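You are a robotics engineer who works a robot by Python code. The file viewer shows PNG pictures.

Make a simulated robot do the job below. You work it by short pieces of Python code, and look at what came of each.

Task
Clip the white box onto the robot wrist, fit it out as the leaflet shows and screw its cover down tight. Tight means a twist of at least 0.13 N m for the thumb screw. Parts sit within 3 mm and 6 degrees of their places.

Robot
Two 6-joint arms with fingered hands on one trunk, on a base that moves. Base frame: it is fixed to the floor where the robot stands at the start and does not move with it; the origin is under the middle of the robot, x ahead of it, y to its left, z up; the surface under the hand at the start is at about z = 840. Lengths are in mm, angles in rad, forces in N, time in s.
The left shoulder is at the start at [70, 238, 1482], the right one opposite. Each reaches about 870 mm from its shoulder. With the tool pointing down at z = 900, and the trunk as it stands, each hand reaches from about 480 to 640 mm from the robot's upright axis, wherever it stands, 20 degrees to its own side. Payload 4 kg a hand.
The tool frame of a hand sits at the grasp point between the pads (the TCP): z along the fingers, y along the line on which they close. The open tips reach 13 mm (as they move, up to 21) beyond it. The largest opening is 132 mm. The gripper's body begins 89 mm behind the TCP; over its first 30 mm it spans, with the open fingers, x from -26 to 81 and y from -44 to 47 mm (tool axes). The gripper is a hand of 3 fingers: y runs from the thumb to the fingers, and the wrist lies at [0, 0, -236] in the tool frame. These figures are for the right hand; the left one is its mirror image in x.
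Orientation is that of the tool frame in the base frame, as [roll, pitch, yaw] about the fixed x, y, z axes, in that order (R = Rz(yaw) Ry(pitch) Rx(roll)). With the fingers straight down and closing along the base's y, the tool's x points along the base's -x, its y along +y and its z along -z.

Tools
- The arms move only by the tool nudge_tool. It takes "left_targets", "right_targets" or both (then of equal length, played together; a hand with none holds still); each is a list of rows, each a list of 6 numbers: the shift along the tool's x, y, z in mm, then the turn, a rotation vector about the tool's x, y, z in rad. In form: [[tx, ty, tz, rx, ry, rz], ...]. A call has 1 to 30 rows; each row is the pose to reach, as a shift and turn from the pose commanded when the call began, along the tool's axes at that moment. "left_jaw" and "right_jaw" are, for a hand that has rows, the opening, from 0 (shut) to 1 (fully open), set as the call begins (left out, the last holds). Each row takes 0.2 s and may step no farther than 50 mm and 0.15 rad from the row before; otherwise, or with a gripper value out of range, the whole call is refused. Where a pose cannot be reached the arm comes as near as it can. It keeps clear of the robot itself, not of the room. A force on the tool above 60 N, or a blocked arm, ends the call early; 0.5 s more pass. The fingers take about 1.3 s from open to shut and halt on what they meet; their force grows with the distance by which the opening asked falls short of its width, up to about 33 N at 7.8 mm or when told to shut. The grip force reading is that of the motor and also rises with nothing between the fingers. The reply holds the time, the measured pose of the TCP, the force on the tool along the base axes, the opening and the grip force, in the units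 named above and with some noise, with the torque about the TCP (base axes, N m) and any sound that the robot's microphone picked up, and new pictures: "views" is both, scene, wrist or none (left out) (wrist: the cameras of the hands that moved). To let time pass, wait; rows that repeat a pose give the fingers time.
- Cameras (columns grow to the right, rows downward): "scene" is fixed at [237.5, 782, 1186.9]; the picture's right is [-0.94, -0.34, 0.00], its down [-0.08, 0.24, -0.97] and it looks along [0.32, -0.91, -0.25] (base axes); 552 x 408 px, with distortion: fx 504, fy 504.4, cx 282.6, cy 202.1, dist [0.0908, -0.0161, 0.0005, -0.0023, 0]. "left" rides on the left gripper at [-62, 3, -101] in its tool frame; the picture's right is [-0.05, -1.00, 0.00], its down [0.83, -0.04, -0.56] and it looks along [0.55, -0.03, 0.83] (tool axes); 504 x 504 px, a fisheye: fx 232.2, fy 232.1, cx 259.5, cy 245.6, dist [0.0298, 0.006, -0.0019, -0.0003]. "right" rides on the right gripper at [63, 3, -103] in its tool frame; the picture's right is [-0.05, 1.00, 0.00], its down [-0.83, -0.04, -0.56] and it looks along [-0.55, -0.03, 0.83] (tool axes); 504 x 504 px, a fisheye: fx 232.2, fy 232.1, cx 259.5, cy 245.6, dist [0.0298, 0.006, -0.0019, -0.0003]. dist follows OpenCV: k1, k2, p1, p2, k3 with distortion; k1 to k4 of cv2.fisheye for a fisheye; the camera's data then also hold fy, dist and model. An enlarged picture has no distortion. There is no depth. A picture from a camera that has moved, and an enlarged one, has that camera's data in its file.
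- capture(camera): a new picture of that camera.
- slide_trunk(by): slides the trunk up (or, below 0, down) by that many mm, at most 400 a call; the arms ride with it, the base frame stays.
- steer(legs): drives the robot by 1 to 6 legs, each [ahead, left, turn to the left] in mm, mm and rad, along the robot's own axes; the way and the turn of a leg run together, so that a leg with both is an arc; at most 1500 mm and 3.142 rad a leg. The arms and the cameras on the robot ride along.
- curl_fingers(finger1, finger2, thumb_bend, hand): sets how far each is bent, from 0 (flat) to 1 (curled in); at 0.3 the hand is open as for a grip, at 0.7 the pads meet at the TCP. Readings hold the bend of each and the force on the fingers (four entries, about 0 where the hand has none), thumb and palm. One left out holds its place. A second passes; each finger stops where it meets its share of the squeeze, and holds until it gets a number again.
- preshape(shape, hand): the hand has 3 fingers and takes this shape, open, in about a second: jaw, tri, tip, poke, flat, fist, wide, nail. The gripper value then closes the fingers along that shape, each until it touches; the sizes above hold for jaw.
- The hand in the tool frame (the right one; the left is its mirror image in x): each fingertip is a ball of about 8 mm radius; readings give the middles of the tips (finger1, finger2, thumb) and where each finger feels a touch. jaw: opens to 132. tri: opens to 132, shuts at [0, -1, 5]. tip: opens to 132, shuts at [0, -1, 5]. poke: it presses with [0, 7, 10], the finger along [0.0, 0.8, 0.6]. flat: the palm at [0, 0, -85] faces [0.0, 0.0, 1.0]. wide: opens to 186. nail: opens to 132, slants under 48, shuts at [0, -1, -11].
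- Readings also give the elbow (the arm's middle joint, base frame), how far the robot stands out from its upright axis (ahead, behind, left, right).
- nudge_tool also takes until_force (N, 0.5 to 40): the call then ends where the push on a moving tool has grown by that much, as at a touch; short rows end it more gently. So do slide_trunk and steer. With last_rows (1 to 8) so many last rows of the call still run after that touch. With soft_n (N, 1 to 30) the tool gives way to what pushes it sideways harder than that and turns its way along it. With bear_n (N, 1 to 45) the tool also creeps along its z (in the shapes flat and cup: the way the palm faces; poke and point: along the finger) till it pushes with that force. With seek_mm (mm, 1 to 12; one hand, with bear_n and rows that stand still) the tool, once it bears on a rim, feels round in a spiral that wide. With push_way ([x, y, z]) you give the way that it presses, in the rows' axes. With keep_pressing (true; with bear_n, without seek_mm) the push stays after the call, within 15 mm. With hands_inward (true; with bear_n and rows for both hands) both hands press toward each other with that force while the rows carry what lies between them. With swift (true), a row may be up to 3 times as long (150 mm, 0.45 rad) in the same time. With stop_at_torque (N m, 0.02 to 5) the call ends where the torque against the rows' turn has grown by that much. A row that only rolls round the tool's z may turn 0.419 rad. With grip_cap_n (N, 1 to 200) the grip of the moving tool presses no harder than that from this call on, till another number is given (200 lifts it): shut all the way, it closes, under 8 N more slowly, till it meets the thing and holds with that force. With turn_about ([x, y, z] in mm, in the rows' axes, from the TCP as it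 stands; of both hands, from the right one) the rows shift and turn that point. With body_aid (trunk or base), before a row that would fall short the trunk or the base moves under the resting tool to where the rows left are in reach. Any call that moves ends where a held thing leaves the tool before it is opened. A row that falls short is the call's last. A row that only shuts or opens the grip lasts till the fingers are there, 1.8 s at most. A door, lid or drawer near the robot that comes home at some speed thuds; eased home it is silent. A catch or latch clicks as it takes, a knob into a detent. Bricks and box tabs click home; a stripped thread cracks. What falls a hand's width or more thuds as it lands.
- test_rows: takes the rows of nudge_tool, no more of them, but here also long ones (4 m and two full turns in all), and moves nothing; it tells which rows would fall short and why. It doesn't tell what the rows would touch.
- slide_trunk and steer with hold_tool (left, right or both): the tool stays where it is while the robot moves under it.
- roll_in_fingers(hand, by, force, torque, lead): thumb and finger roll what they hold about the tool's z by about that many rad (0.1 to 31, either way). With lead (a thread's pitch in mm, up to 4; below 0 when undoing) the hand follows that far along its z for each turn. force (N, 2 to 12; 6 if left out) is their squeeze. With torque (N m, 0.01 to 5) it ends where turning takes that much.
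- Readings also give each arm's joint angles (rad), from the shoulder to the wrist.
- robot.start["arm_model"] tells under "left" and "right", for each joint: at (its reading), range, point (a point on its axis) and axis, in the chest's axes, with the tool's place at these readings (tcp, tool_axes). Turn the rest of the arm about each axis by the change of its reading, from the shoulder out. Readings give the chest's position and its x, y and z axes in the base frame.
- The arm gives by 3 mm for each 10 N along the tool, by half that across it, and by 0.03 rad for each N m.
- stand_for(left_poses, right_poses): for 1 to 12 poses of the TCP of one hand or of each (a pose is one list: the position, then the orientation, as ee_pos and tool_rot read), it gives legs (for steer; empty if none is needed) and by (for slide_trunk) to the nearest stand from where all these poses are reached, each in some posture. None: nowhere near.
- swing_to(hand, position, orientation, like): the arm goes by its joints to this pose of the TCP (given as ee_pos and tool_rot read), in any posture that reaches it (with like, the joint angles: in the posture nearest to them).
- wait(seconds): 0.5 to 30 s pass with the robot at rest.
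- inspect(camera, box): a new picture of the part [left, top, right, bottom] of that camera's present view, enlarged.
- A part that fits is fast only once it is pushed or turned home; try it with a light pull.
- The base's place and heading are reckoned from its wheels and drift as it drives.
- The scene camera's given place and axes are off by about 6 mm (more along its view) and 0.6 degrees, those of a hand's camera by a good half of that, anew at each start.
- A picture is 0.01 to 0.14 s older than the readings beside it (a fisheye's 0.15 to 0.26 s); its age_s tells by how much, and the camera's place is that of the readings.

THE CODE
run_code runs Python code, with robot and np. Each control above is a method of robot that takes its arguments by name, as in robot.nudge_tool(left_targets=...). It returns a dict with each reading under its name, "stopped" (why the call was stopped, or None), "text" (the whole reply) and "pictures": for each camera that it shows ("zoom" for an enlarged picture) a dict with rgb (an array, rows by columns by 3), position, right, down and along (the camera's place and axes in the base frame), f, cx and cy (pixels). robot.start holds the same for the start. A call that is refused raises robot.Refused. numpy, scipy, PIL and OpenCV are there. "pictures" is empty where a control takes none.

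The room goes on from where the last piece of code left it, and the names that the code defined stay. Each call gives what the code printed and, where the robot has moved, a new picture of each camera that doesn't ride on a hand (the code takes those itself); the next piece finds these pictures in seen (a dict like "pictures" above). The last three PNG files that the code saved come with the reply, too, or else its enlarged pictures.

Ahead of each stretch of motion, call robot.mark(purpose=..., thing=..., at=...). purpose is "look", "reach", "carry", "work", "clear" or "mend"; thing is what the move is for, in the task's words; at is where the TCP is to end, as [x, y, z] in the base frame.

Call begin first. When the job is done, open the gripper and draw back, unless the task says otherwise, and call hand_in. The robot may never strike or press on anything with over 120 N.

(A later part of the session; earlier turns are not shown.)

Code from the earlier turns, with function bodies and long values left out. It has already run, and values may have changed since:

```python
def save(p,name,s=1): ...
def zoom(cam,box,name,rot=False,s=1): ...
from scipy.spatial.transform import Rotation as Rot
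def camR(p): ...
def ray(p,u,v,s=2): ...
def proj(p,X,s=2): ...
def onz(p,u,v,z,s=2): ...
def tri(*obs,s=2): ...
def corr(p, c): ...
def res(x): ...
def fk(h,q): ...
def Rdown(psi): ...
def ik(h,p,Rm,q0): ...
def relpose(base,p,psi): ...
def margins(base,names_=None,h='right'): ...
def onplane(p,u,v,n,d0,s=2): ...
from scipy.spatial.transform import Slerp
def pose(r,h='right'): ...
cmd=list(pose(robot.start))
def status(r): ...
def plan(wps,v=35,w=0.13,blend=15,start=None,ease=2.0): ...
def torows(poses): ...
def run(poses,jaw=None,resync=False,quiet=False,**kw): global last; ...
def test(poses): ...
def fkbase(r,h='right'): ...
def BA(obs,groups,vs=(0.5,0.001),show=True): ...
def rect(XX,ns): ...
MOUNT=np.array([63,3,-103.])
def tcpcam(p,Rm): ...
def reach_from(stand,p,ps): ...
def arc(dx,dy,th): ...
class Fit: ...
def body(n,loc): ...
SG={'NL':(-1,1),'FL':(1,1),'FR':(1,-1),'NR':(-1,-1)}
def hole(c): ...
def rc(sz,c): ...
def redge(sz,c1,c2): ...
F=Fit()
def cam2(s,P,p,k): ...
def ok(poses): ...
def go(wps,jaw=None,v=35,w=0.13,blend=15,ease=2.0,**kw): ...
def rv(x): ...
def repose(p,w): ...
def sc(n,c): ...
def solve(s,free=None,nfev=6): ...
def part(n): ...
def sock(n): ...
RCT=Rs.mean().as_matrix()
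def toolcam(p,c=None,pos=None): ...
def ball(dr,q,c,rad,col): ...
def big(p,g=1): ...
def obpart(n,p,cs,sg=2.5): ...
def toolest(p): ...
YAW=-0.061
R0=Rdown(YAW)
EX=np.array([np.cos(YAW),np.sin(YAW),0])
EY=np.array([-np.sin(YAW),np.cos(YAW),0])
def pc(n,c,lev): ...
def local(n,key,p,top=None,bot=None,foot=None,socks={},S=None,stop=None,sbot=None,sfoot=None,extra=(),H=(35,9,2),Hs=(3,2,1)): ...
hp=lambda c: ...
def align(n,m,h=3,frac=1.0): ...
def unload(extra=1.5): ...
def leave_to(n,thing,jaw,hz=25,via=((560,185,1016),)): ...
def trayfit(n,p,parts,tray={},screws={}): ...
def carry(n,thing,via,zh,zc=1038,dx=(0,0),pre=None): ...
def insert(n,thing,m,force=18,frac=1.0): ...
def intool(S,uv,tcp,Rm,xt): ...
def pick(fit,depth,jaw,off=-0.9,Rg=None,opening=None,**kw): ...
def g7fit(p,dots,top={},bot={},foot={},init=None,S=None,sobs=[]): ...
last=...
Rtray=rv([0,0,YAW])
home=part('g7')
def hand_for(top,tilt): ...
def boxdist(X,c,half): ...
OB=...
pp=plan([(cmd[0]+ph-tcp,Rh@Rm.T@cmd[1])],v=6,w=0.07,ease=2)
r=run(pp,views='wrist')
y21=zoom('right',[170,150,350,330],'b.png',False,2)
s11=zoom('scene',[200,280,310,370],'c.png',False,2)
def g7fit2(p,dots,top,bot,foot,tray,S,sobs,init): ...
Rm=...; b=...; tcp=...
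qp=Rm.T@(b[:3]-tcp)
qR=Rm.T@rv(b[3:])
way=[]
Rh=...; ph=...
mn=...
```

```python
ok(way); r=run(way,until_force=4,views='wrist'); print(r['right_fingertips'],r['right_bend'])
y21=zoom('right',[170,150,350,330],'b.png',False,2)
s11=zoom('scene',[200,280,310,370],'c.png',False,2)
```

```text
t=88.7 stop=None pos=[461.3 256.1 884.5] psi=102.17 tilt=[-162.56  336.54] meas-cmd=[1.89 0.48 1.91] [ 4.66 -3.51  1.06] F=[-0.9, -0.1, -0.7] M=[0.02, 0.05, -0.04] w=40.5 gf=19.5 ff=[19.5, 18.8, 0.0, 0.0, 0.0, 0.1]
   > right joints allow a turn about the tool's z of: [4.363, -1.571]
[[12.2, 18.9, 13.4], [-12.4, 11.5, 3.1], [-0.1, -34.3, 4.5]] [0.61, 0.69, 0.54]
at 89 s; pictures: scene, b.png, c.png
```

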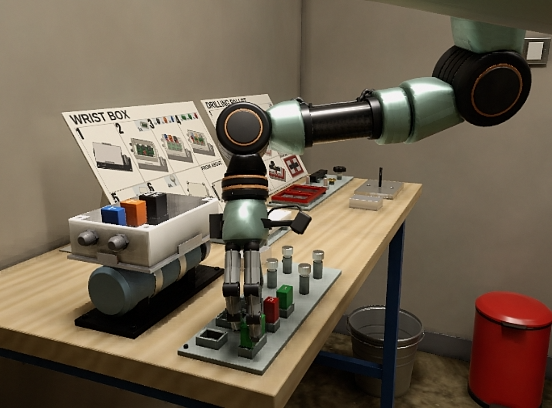

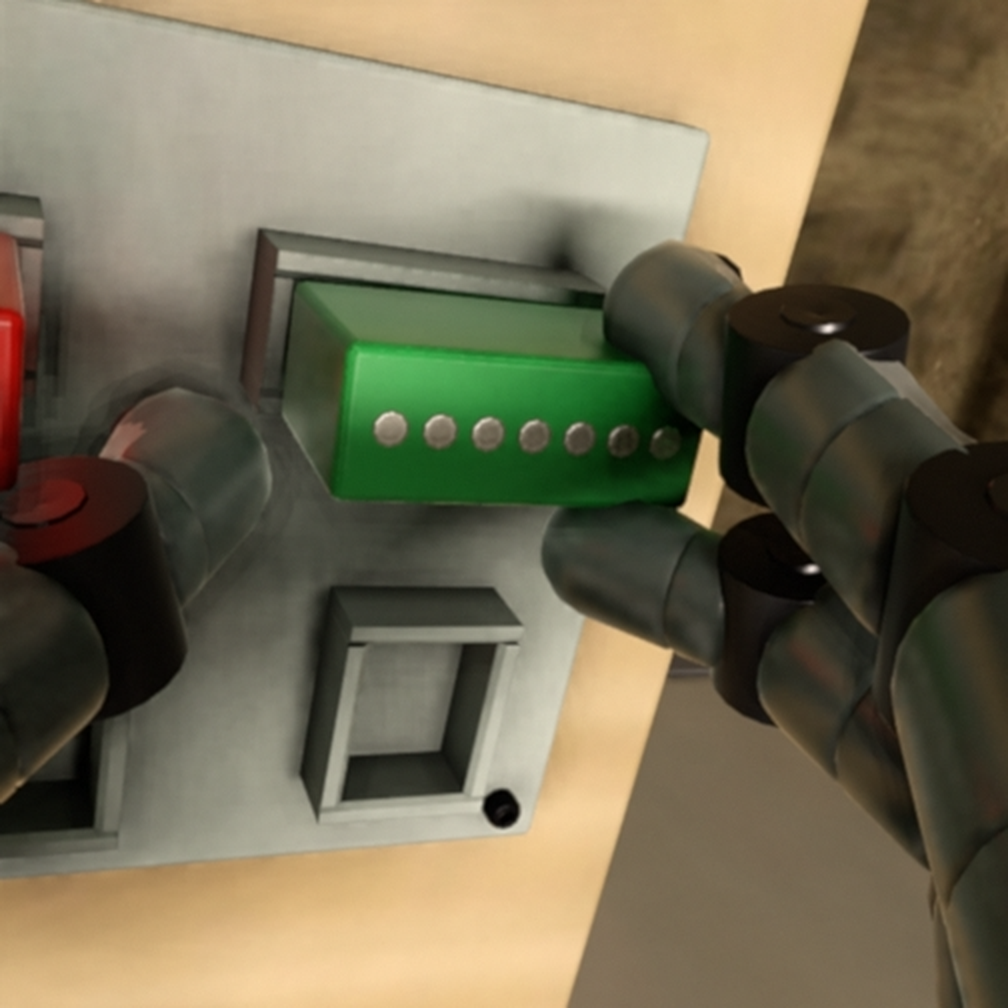

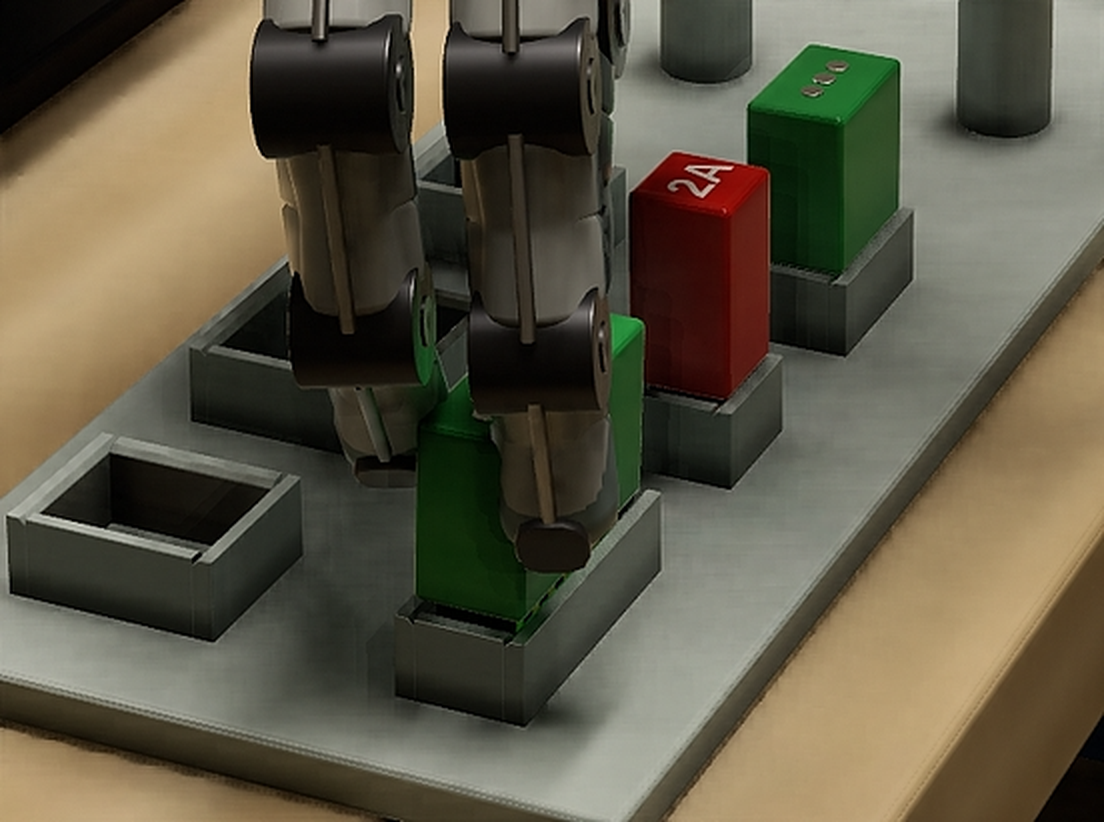

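```python
r=robot.curl_fingers(finger1=0.48,hand='right'); last=r; status(r); print(r['right_fingertips'],r['right_bend'])
y21=zoom('right',[170,150,350,330],'b.png',False,2)
s11=zoom('scene',[200,280,310,370],'c.png',False,2)
```

```text
t=90.0 stop=None pos=[461.6 256.2 884.7] psi=102.34 tilt=[-160.94  338.72] meas-cmd=[2.19 0.58 2.11] [ 7.33 -5.93  2.9 ] F=[-0.3, -1.0, 0.1] M=[0.01, 0.02, 0.01] w=65.1 gf=0.1 ff=[0.0, 0.0, 0.0, 0.0, 0.0, 0.1]
[[12.0, 43.7, 8.7], [-12.2, 10.8, 5.6], [-0.1, -34.3, 4.5]] [0.48, 0.68, 0.54]
at 90 s; pictures: scene, b.png, c.png
```

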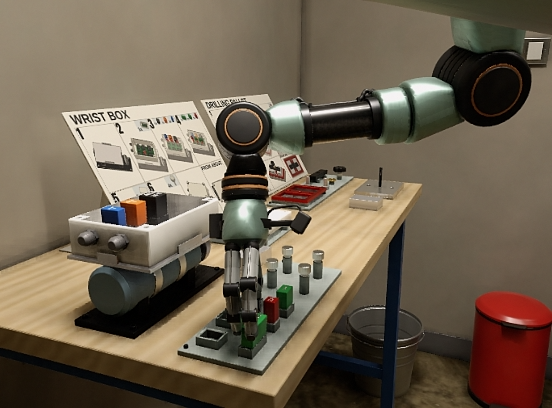

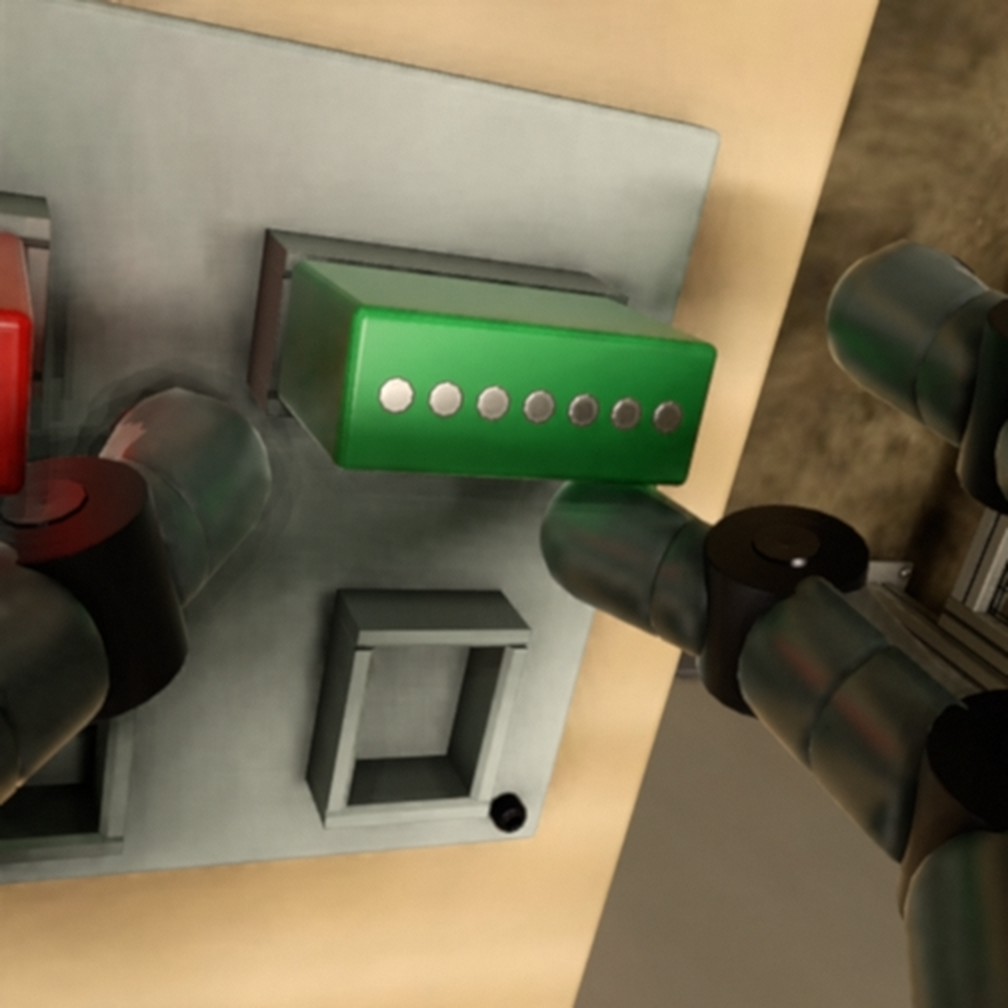

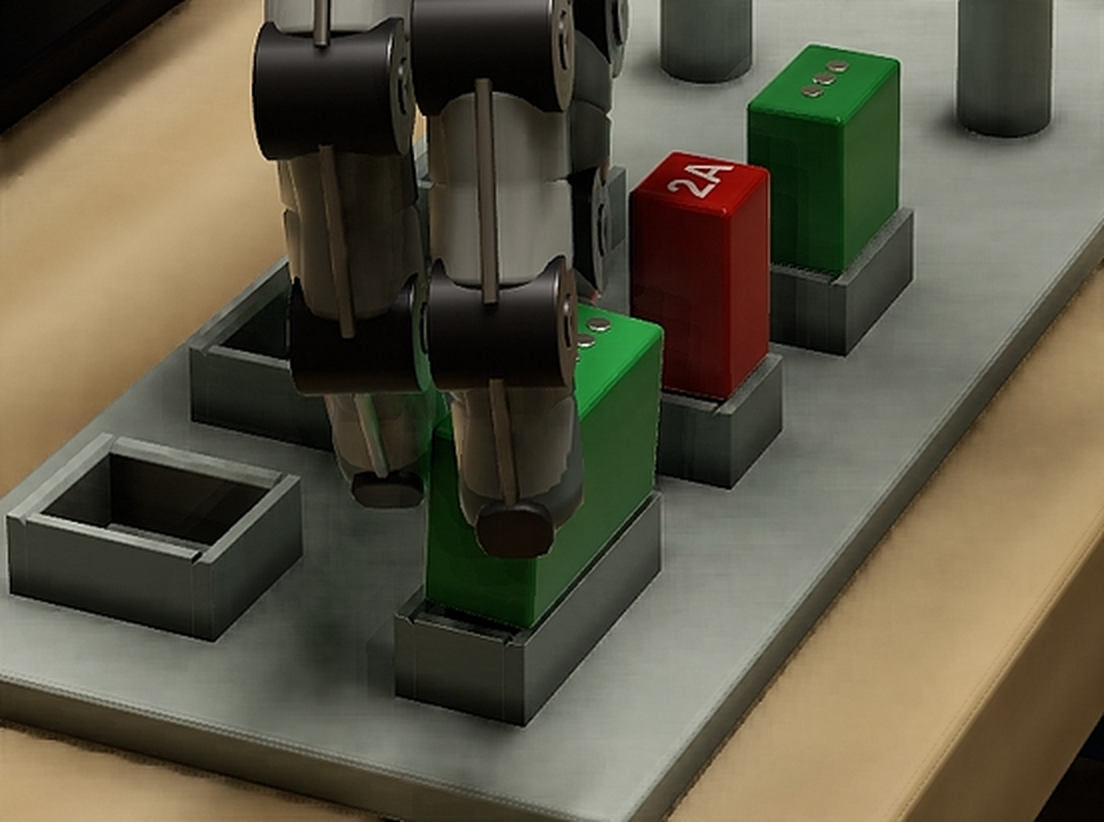

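```python
RT=rv(-0.09*EY)@R0
robot.mark(purpose='mend',thing='long green plug',at=[454,257,885])
p0=cmd[0].copy()
r=go([(p0+[4,1,4],None),(p0+[6,2,44],None)],v=16,blend=2,ease=1.5)
r=go([(np.array([460,257,928.]),Rdown(0.55)),(home+[-.5,0,25],RT)],jaw=25/132,w=0.14,blend=5,views='wrist'); w=r['pictures']['right']; print(r['right_fingertips'],r['right_bend'],r['right_shape'],r['right_joint angles'])
yo=zoom('right',[170,130,370,330],'b.png',False,2)
s11=zoom('scene',[200,270,310,360],'c.png',False,2)
```

```text
t=91.4 stop=None pos=[466.2 258.  927.7] psi=102.34 tilt=[-160.94  338.72] meas-cmd=[0.79 0.38 1.11] [ 7.33 -5.93  2.9 ] F=[0.2, 0.3, 0.2] M=[0.02, 0.02, -0.03] w=65.1 gf=0.0 ff=[0.0, 0.0, 0.0, 0.0, 0.0, 0.0]
   > right joints allow a turn about the tool's z of: [4.189, -1.571]
t=94.9 stop=None pos=[456.4 257.5 911.4] psi=-3.54 tilt=[90.3  -5.59] meas-cmd=[2.56 0.   1.75] [-0.04 -0.59 -0.8 ] F=[0.3, 0.3, 0.1] M=[0.03, 0.02, 0.03] w=25.3 gf=0.1 ff=[0.0, 0.0, 0.0, 0.1, 0.0, 0.0]
   > right joints allow a turn about the tool's z of: [2.443, -3.316]
[[11.8, 21.3, 5.3], [-11.6, 19.7, 5.3], [-0.5, -21.0, 3.6]] [0.62, 0.63, 0.62] tip [-0.291, -0.159, 0.0, 1.89, -0.192, -1.511, 0.459]
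at 95 s; pictures: scene, b.png, c.png
```

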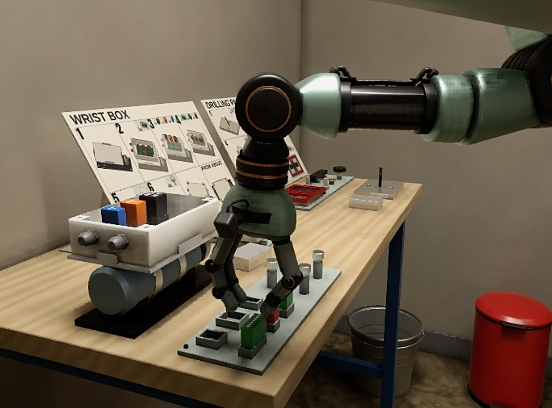

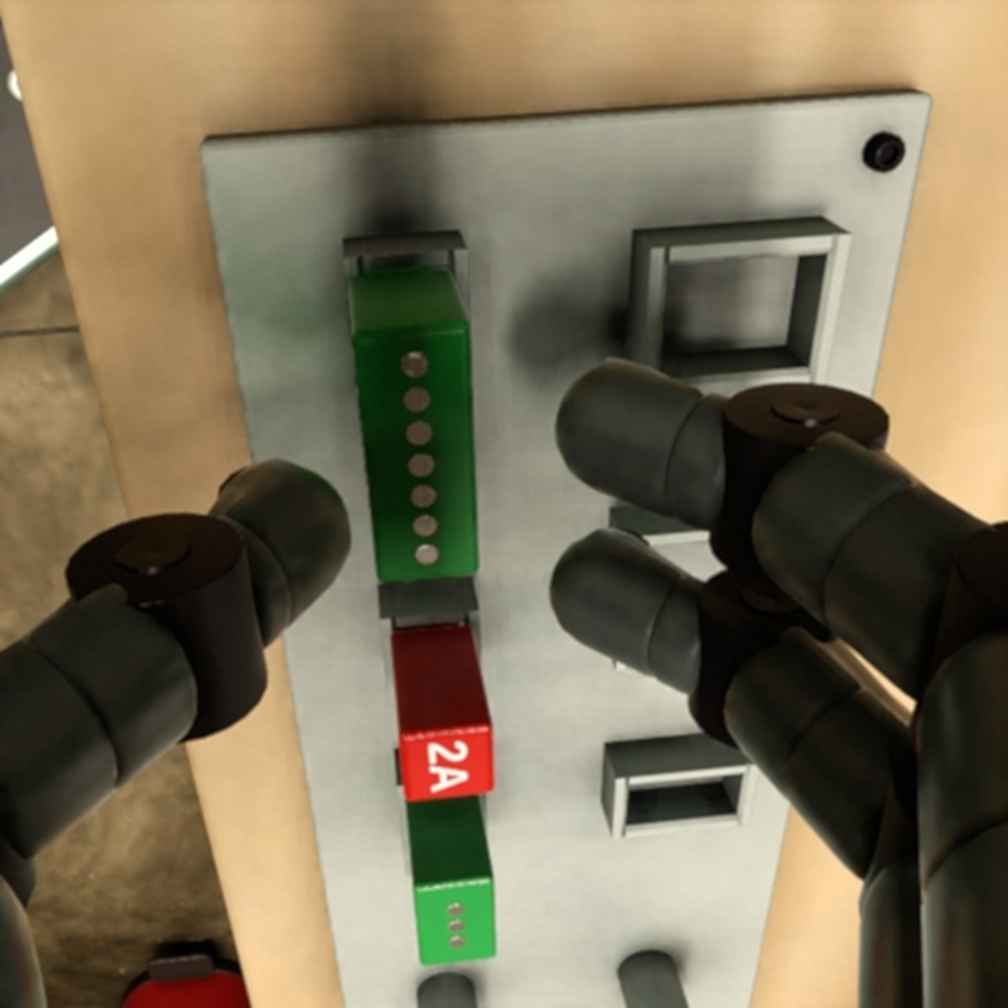

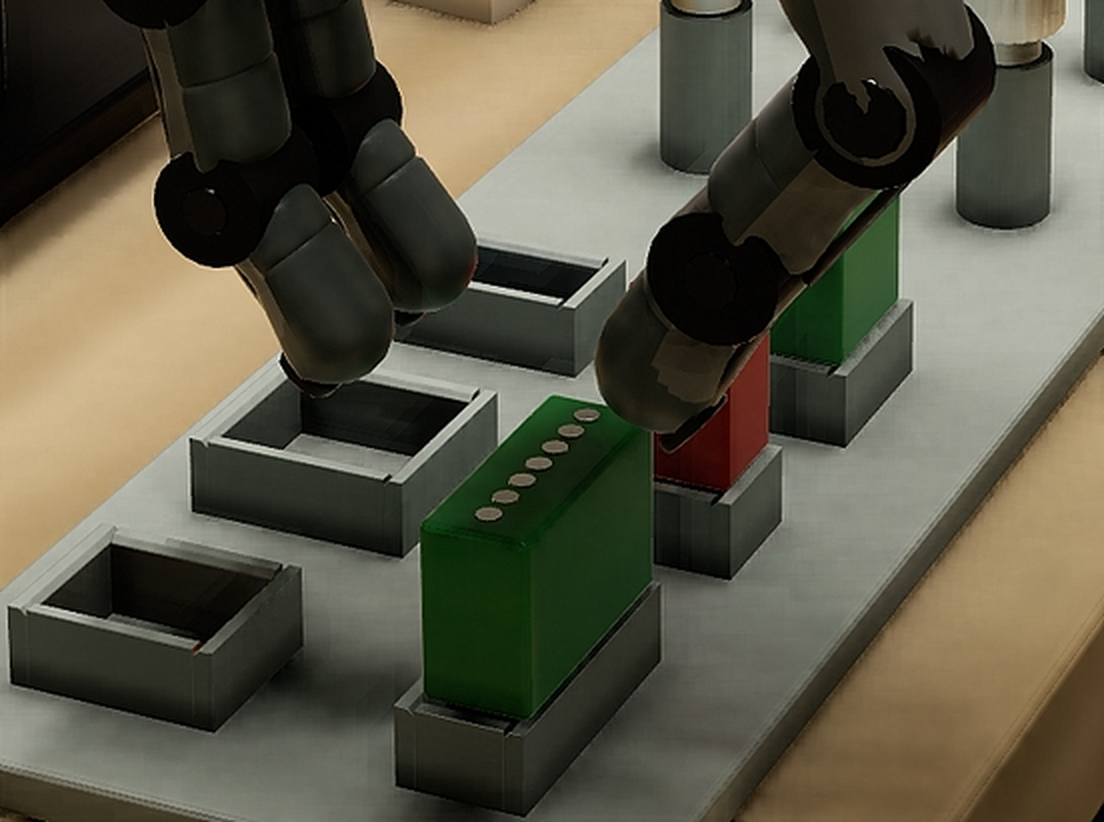

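```python
b,tcp,Rm=g7fit2(yo,{6:(414,364),5:(416,399),4:(419,433),3:(421,464),2:(423,496),1:(425,525),0:(427,554)},dict(FR=(479,576),NR=(379,582)),{},{},dict(NL=(201,144),FL=(933,97)),
 s11,[(6,0,(489,513)),(3,0,(539,464)),(0,0,(587,415)),('FL',0,(421,527)),('FL',1,(425,697)),('NL',1,(529,719)),('NR',1,(654,581))],np.r_[home,0,0,YAW])
print(b[:3]-tcp)
assert np.abs((b[:3]-tcp)[:2]).max()<6
r=pick((b[:3],tcp,Rm),0.8,0.0,off=-0.6,Rg=RT,grip_cap_n=26)
y21=zoom('right',[170,150,350,330],'b.png',False,2)
s11=zoom('scene',[200,280,310,370],'c.png',False,2)
```

```text
cost 6.040021686698669
[('sFL0', 'S', [2.1, -4.4])]
q [453.44 257.06 885.33  -8.33  11.52 -66.16] +- [ 0.24  0.49  0.37 11.12 13.84  7.4 ]
Hg7 [25.75  8.3   2.1 ] +- [0.27 0.3  0.2 ]
v453.0_321.8_1016.3 [-0.5  -1.32  0.52  0.24 -0.12 -0.8 ] +- [0.41 0.43 0.63 1.93 1.91 1.86]
euler rel tray [-0.5   0.64 -0.3 ]
tip in plug frame [22.99 14.31 23.89]
tip in plug frame [21.54 -9.1  23.5 ]
tip in plug frame [-19.19   1.78  21.16]
foot end [ -1.37 -18.31  -9.17]
foot end [-1.19 16.69 -9.47]
[ -1.8   -2.47 -26.84]
t=96.4 stop=None pos=[453.6 257.  882.3] psi=-3.43 tilt=[90.31 -5.41] meas-cmd=[2.16 1.93 0.34] [ 1.21 -1.3   1.97] F=[-0.7, -0.2, 0.3] M=[0.01, 0.0, -0.03] w=25.3 gf=0.0 ff=[0.0, 0.1, 0.1, 0.0, 0.0, 0.0]
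   > right joints allow a turn about the tool's z of: [2.443, -3.491]
t=97.7 stop=None pos=[453.5 256.8 882.1] psi=-3.43 tilt=[90.31 -5.41] meas-cmd=[2.06 1.73 0.14] [ 1.21 -1.3   1.97] F=[0.0, 0.8, 0.1] M=[-0.02, 0.0, -0.01] w=13.3 gf=25.7 ff=[11.3, 11.2, 0.1, 0.0, 22.4, 0.0]
   > right joints allow a turn about the tool's z of: [2.443, -3.491]
[[12.0, 12.8, 4.7], [-12.0, 12.8, 4.9], [-0.4, -13.8, 2.3]] [0.67, 0.67, 0.66]
at 98 s; pictures: scene, b.png, c.png
```

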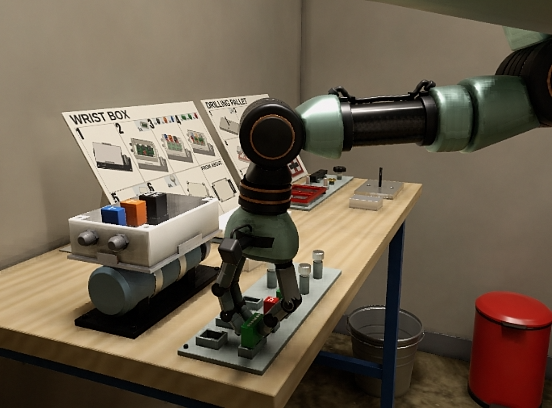

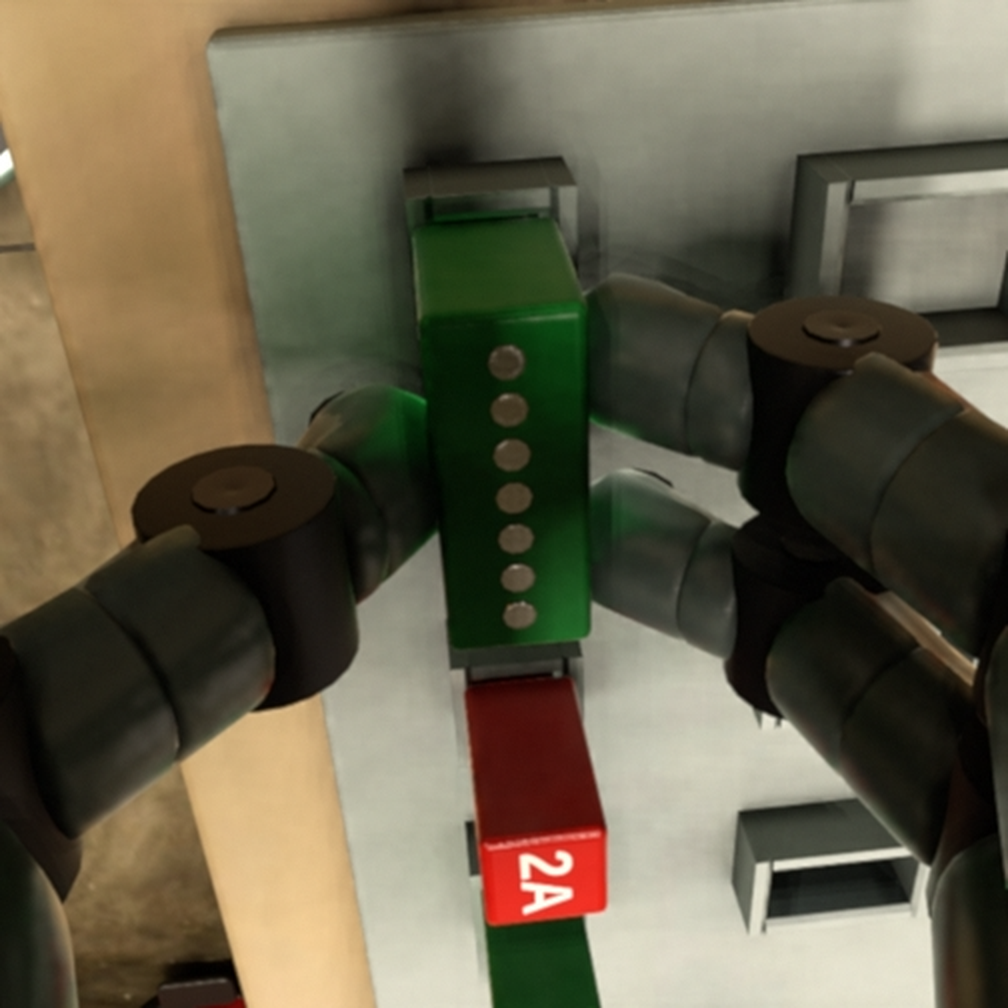

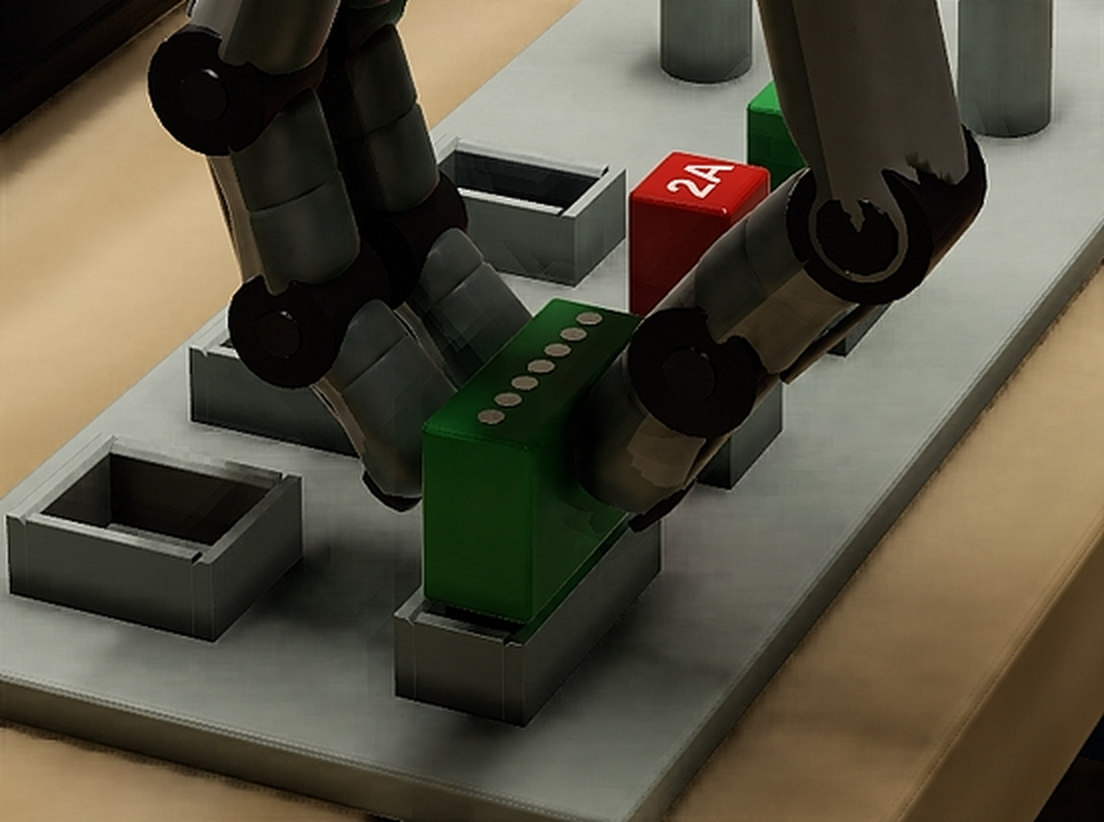

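```python
def carry2(n,thing,via,zh,Rt,zc=1032,up=24):
    sb=sock(n); p0=cmd[0].copy(); e=sb[:2]+[-1,-1]
    robot.mark(purpose='carry',thing=thing,at=[round(sb[0]),round(sb[1]),round(zh-23)])
    r=go([(p0+[0,0,up],None)]+[(np.array(v,float),Rt) for v in via]+[(np.r_[e-[8,0],zc],Rt),(np.r_[e,zc-10],Rt),(np.r_[e,zh],Rt)],v=32,blend=7,ease=3,views='wrist')
    w=r['pictures']['right']; print(r['right_fingertips'],tcpcam(w,pose(r)[1])); return r,w
r,w=carry2('g7','long green plug',[(480,232,950),(520,180,1010),(556,150,1032)],1006,RT)
y22=zoom('right',[195,130,345,300],'b.png',False,2)
s12=zoom('scene',[135,165,227,235],'c.png',False,2); save(w,'a.png',2)
```

```text
t=100.7 stop=None pos=[ 627.9  120.5 1007. ] psi=-3.45 tilt=[88.56 -1.31] meas-cmd=[2.61 1.   1.  ] [4.08 1.16 1.21] F=[0.0, -0.1, -0.4] M=[-0.04, -0.04, 0.05] w=13.3 gf=25.8 ff=[11.3, 11.4, 0.0, 0.0, 22.7, 0.0]
   > right joints allow a turn about the tool's z of: [2.269, -3.491]
[[12.0, 12.8, 4.7], [-12.0, 12.8, 4.9], [-0.4, -13.8, 2.3]] [ 626.77  120.96 1006.39]
at 101 s; pictures: scene, b.png, c.png, a.png
```

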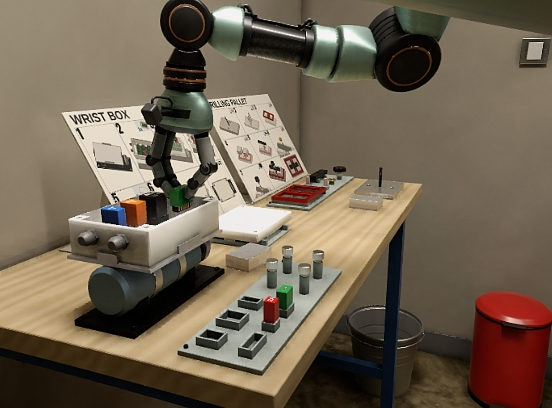

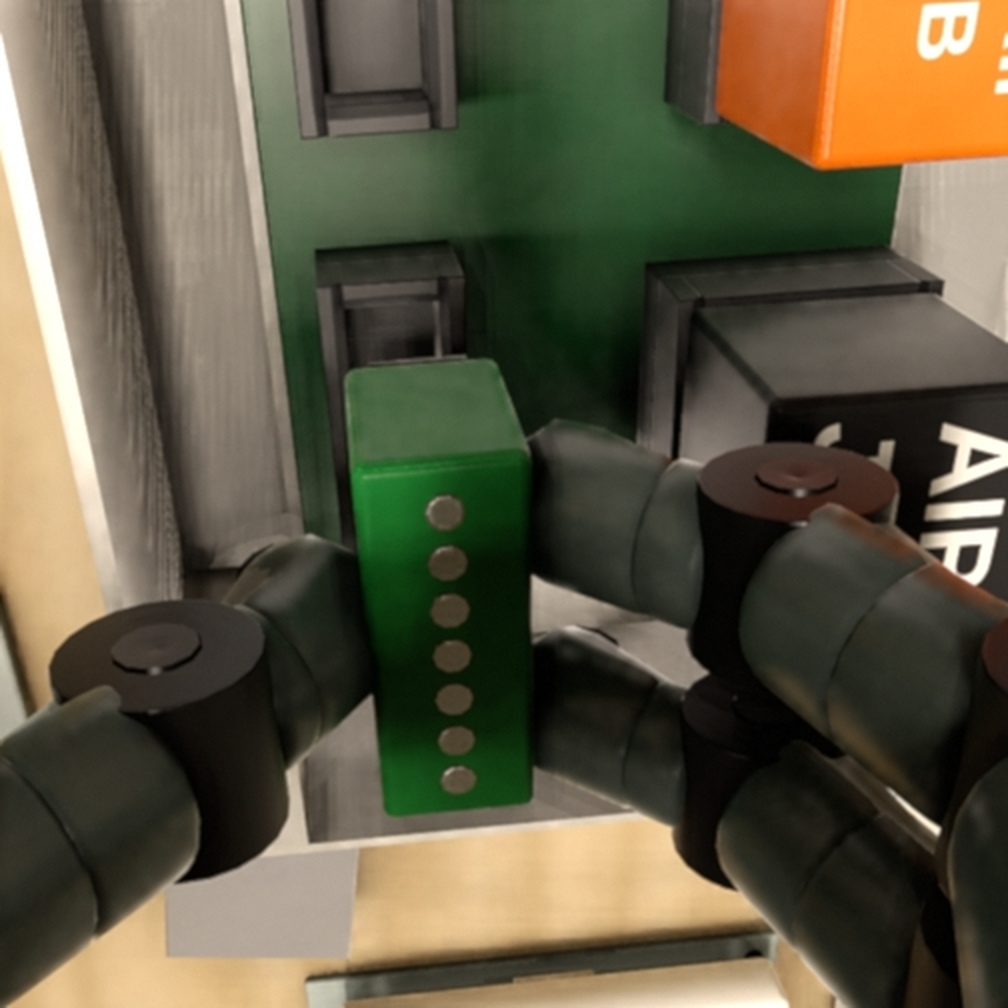

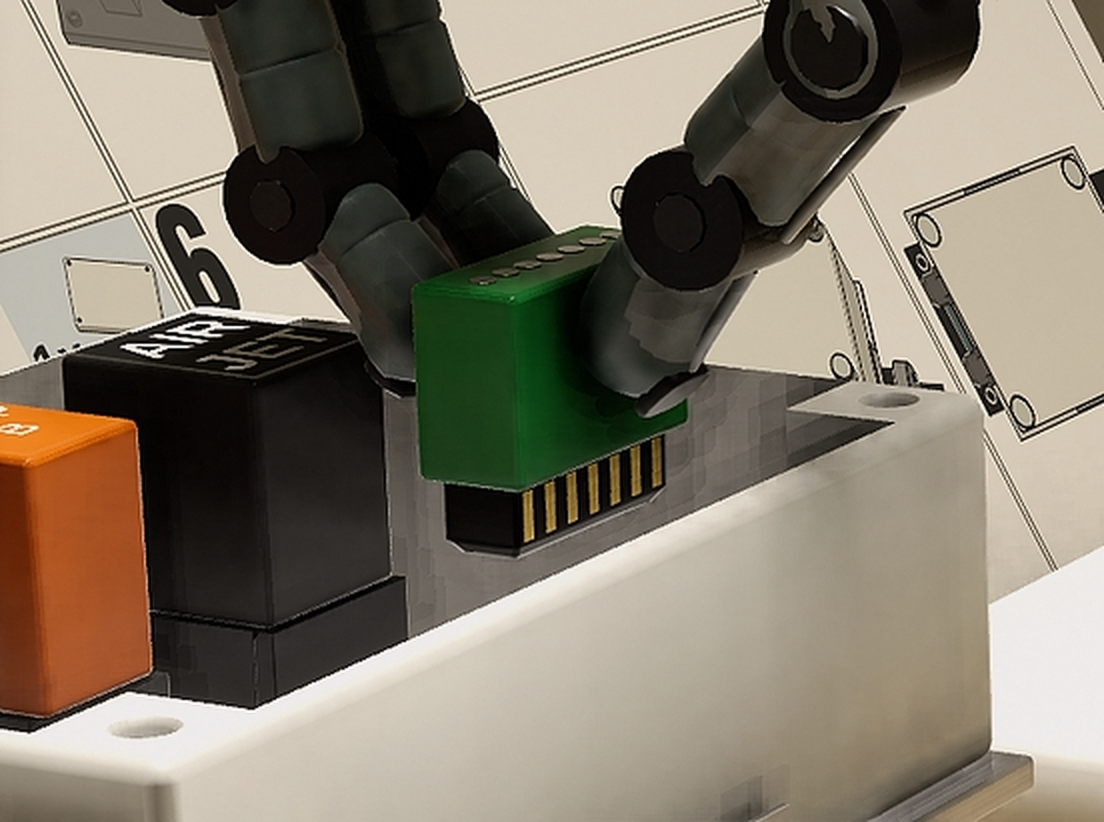

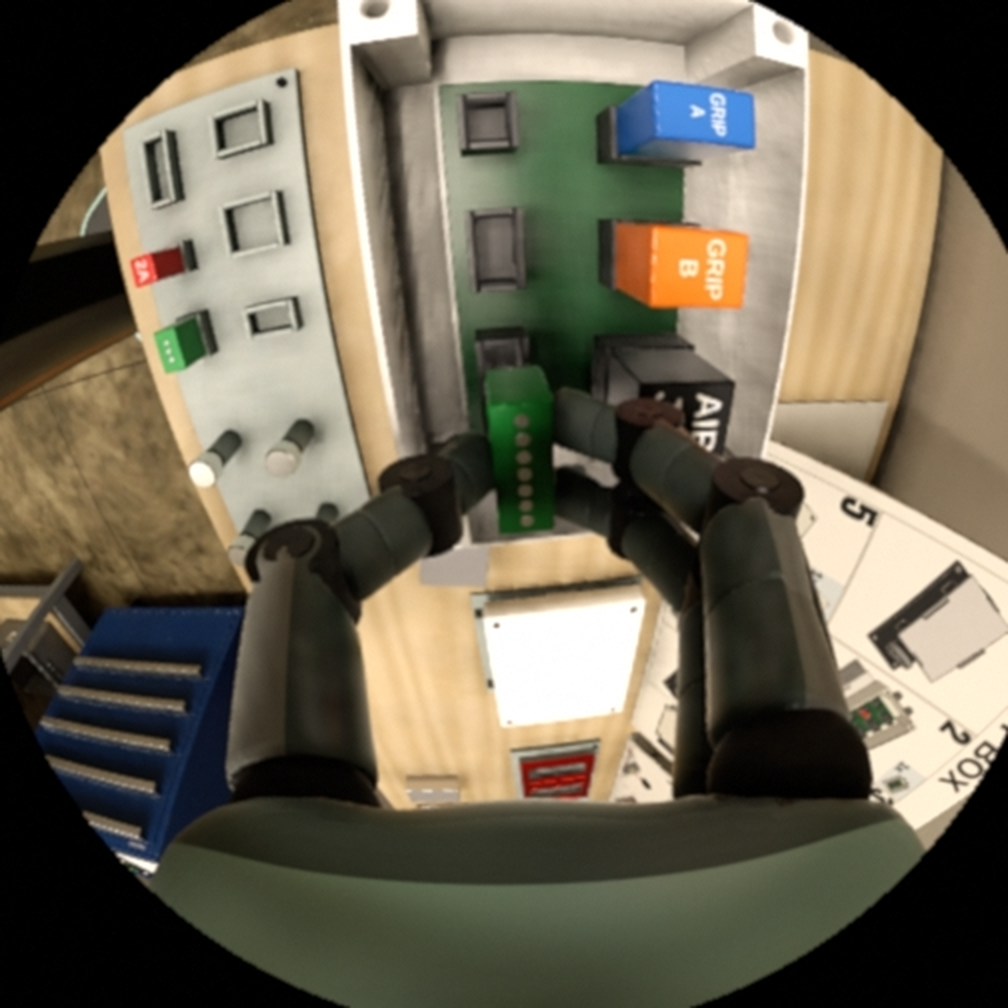

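```python
m=local('g7','hg',y22,top=dict(NL=(350,467),FL=(529,450),FR=(531,802),NR=(386,817)),bot=dict(NL=(346,371),FL=(496,359)),foot=dict(FL=(467,355)),
 socks={('g7','NL'):(317,287),('g7','FL'):(464,276),('g3','FR'):(458,128),('g3','NR'):(302,138),('black','NL'):(680,302),('black','FL'):(943,281),('orange','NR'):(702,124)},
 S=s12,stop=dict(FL=(412,288),NL=(513,300),FR=(587,225)),sbot=dict(FL=(421,477),NL=(520,492),NR=(688,420)),sfoot=dict(FL=(448,539),NL=(520,547),NR=(665,485)),
 extra=[('hNL',hp('NL'),w,(374,6),2),('hFL',hp('FL'),w,(784,31),1.5)],H=(26,8.4,2.1),Hs=(.5,.5,.3))
def room(m,n,S,items):
    Rb_=rv([0,0,F.p['boxP'][3]]); dR=Rb_@m['R'].T
    for nm,uv,xt,rad in items:
        yz=intool(S,uv,m['tcp'],m['Rm'],xt); X=m['tcp']+m['Rm']@np.r_[0,yz]
        Y=sock(n)-[0,0,10]+dR@(X-m['ft']); B=Rb_.T@(Y-F.p['boxP'][:3])
        print(nm,yz,'seated, box frame',B,'to relay',round(boxdist(B,[25,B[1],-20],[15.5 if n=='g7' else 14,99,27.7])-rad,1),'to wall',round(boxdist(B,[-63.5,B[1],-25],[1.5,99,25])-rad,1))
room(m,'g7',s12,[('f dist',(271,205),21.5,8),('t dist',(678,222),10.5,9),('t nail',(707,372),0,1),('f out',(222,203),20.5,0),('t bottom',(690,291),10,0)])
```

```text
cost 27.4
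[('NL0', 'R', [8.2, -1.5]), ('FL0', 'R', [-5.7, 3.2]), ('FR0', 'R', [-4.5, -3.4]), ('NR0', 'R', [2.4, -6.5]), ('NL1', 'R', [6.3, 0.3]), ('FL1', 'R', [-5.6, 2.4])]
hg [ 627.66  120.5  1009.8    -8.31  -14.41  -62.78] +- [0.18 0.22 0.23 6.09 7.35 6.06]
Hg7 [25.76  8.39  2.13] +- [0.26 0.27 0.14]
v624.4_183.8_1109.5 [ 0.18  1.05 -1.95  0.91  0.45  0.5 ] +- [0.3  0.3  0.35 1.85 1.75 1.59]
foot-socket [ 1.87 -0.31 15.9 ] rot [ -8.31 -14.41  -1.96] tcp [ 627.11  120.85 1008.79] top in tool [-0.32  0.66 -0.95]
f dist [28.3 -7.4] seated, box frame [ -0.95 -43.47   7.08] to relay 2.4 to wall 53.5
t dist [-25.1 -12.7] seated, box frame [-54.6  -43.72   8.29] to relay 55.1 to wall 2.1
t nail [-23.8   9.7] seated, box frame [-51.59 -43.5  -13.94] to relay 60.1 to wall 9.4
f out [36.6 -5.9] seated, box frame [  7.44 -43.43   6.22] to relay 2.1 to wall 69.7
t bottom [-27.   -3.9] seated, box frame [-55.82 -43.64  -0.63] to relay 65.3 to wall 6.2
at 101 s; pictures: none, as the robot has not moved
```

```python
def down_way(): return (cmd[1].T@np.array([0,0,-1.])).round(4).tolist()
def insert(n,thing,m,force=18,frac=1.0):
    h0=m['ft'][2]-sock(n)[2]; z0=pose(last)[0][2]
    p1,R1=align(n,m,3.5,frac)
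    pp=plan([(p1,R1)],v=5,w=0.02,ease=1)+[(p1-[0,0,z],R1) for z in (3,6,9,11,13)]
    r=run(pp,until_force=5)
    depth=z0-pose(r)[0][2]-h0; print('depth in socket',depth)
    if depth<1.8: print('NOT IN'); return r,False
    robot.mark(purpose='work',thing=thing,at=(pose(r)[0]-[0,0,10-depth]).round(0).tolist())
    try: r=run([(cmd[0],cmd[1])]*5,bear_n=force,push_way=down_way(),views='wrist')
    except robot.Refused as e:
        print('refused',e); r=run([(cmd[0],cmd[1])]*5,bear_n=force,views='wrist')
    print('depth',z0-pose(r)[0][2]-h0)
    return r,'snap' in r['text']
r,good=insert('g7','long green plug',m,force=16)
y22=zoom('right',[195,130,345,300],'b.png',False,2)
s12=zoom('scene',[135,165,227,235],'c.png',False,2)
```

```text
t=102.8 stop=None pos=[625.7 120.9 983.3] psi=-3.46 tilt=[81.77  2.09] meas-cmd=[1.79 1.4  2.68] [-1.25 -6.17 -0.75] F=[1.2, 1.0, 1.1] M=[0.01, -0.1, -0.02] w=13.3 gf=26.2 ff=[12.9, 15.3, 0.0, 0.1, 21.9, 0.0]
   > right joints allow a turn about the tool's z of: [2.443, -3.491]
   > heard: snap
depth in socket 7.804760565947049
t=103.9 stop=None pos=[625.9 121.2 982.6] psi=-3.29 tilt=[94.69  1.6 ] meas-cmd=[1.99 1.7  1.98] [ -1.99 -19.15   2.15] F=[-0.3, -0.4, 15.5] M=[-0.09, -0.25, -0.01] w=13.3 gf=25.5 ff=[16.5, 20.7, 0.0, 0.1, 24.7, 0.0]
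   > right joints allow a turn about the tool's z of: [2.443, -3.491]
depth 8.504760565946981
at 104 s; pictures: scene, b.png, c.png
```

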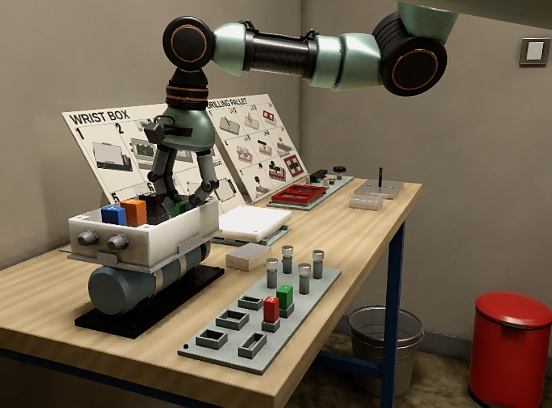

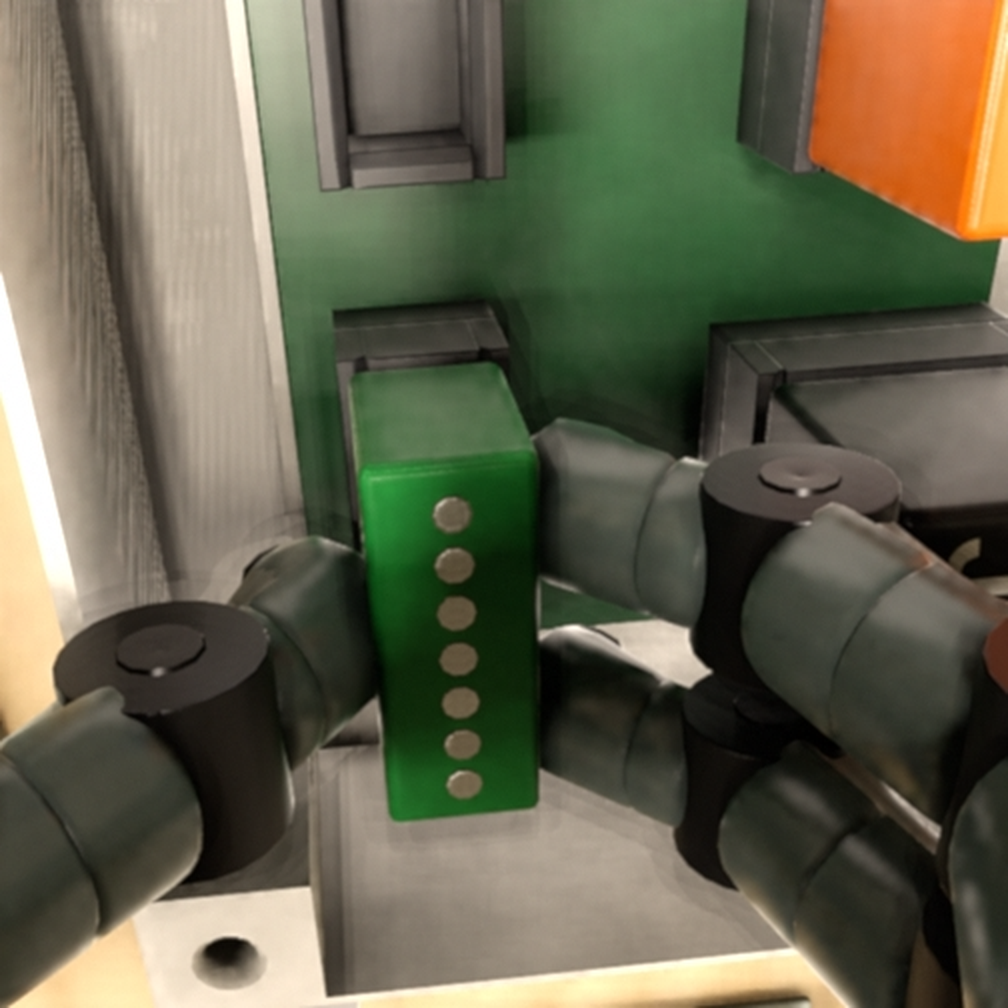

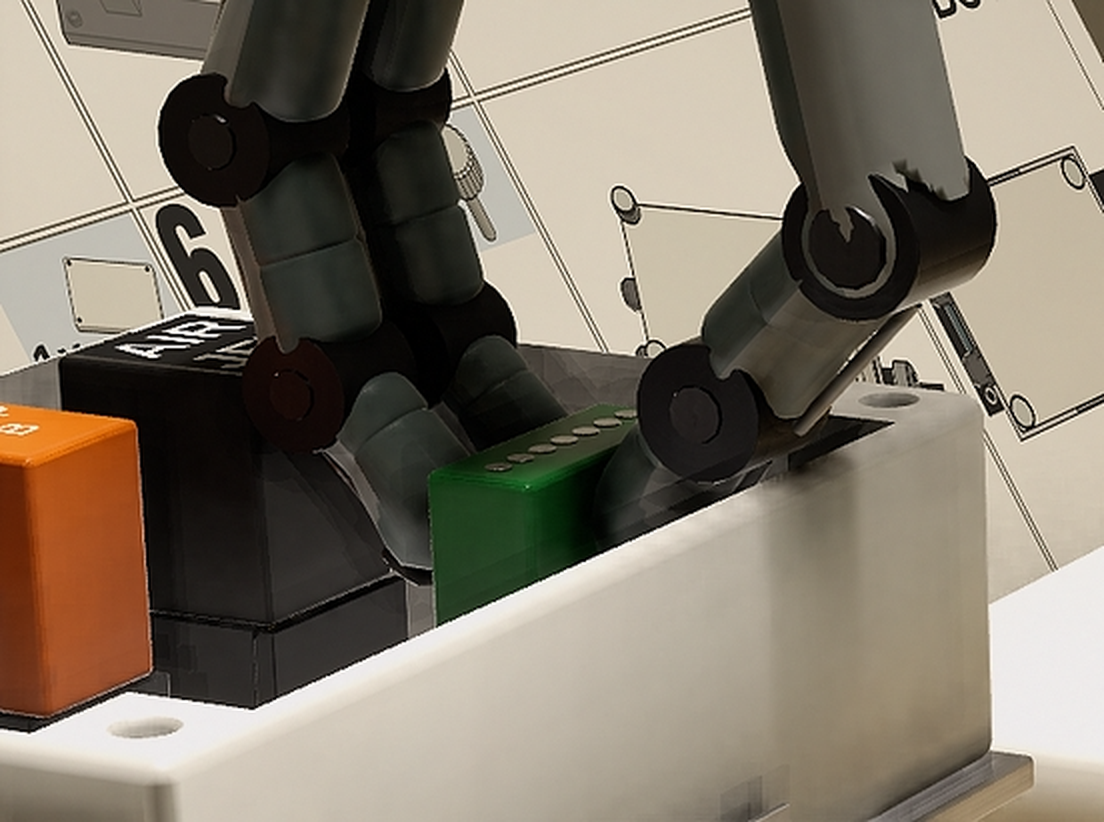

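```python
def leave2(n,thing,jaw,via,Rg,hz=24,zc=1015):
    p0=cmd[0].copy(); pb=part(n)-0.8*EX
    robot.mark(purpose='reach',thing=thing,at=(pb-[0,0,1]).round(0).tolist())
    pp=[(p0+[0,0,.5],cmd[1]),(p0+[0,0,3],cmd[1]),(p0+[0,0,10],cmd[1])]
    pp+=plan([(np.r_[p0[:2],zc],cmd[1])]+[(np.array(v,float),Rg) for v in via]+[(np.r_[pb[:2]+[4,0],935],Rg),(pb+[0,0,hz],Rg)],v=34,blend=10,start=pp[-1],ease=1.5)
    ok(pp); r=run(pp,jaw=jaw/132,views='wrist'); w=r['pictures']['right']; print(r['right_fingertips'],tcpcam(w,pose(r)[1])); return r,w
robot.mark(purpose='clear',thing='long green plug',at=[626,120,1015])
r=unload(2.0)
r,w=leave2('g3','short green plug',18,[(600,125,1018),(530,140,1005)],RT)
yo=zoom('right',[170,130,370,330],'b.png',False,2)
s11=zoom('scene',[230,250,340,340],'c.png',False,2)
s12=zoom('scene',[135,165,227,235],'a.png',False,2)
```

```text
t=104.7 stop=None pos=[625.6 120.  981.2] psi=-3.46 tilt=[80.78  2.15] meas-cmd=[ -0.3   -1.2  -11.15] [-1.19 -5.18 -0.74] F=[1.1, -1.7, -0.7] M=[-0.06, -0.11, 0.0] w=13.5 gf=25.7 ff=[14.4, 17.6, 0.0, 0.0, 22.7, 0.1]
   > right joints allow a turn about the tool's z of: [2.443, -3.491]
t=108.1 stop=None pos=[447.4 155.  912.2] psi=-3.33 tilt=[88.56 -1.13] meas-cmd=[0.15 0.03 3.37] [4.08 1.17 3.21] F=[-0.5, -0.9, -0.6] M=[0.02, 0.02, -0.01] w=18.2 gf=0.1 ff=[0.0, 0.1, 0.0, 0.1, 0.0, 0.0]
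   > right joints allow a turn about the tool's z of: [2.269, -3.491]
[[12.2, 17.4, 5.5], [-11.7, 17.1, 4.9], [-0.3, -18.2, 3.9]] [447.   155.36 912.29]
at 108 s; pictures: scene, b.png, c.png, a.png
```

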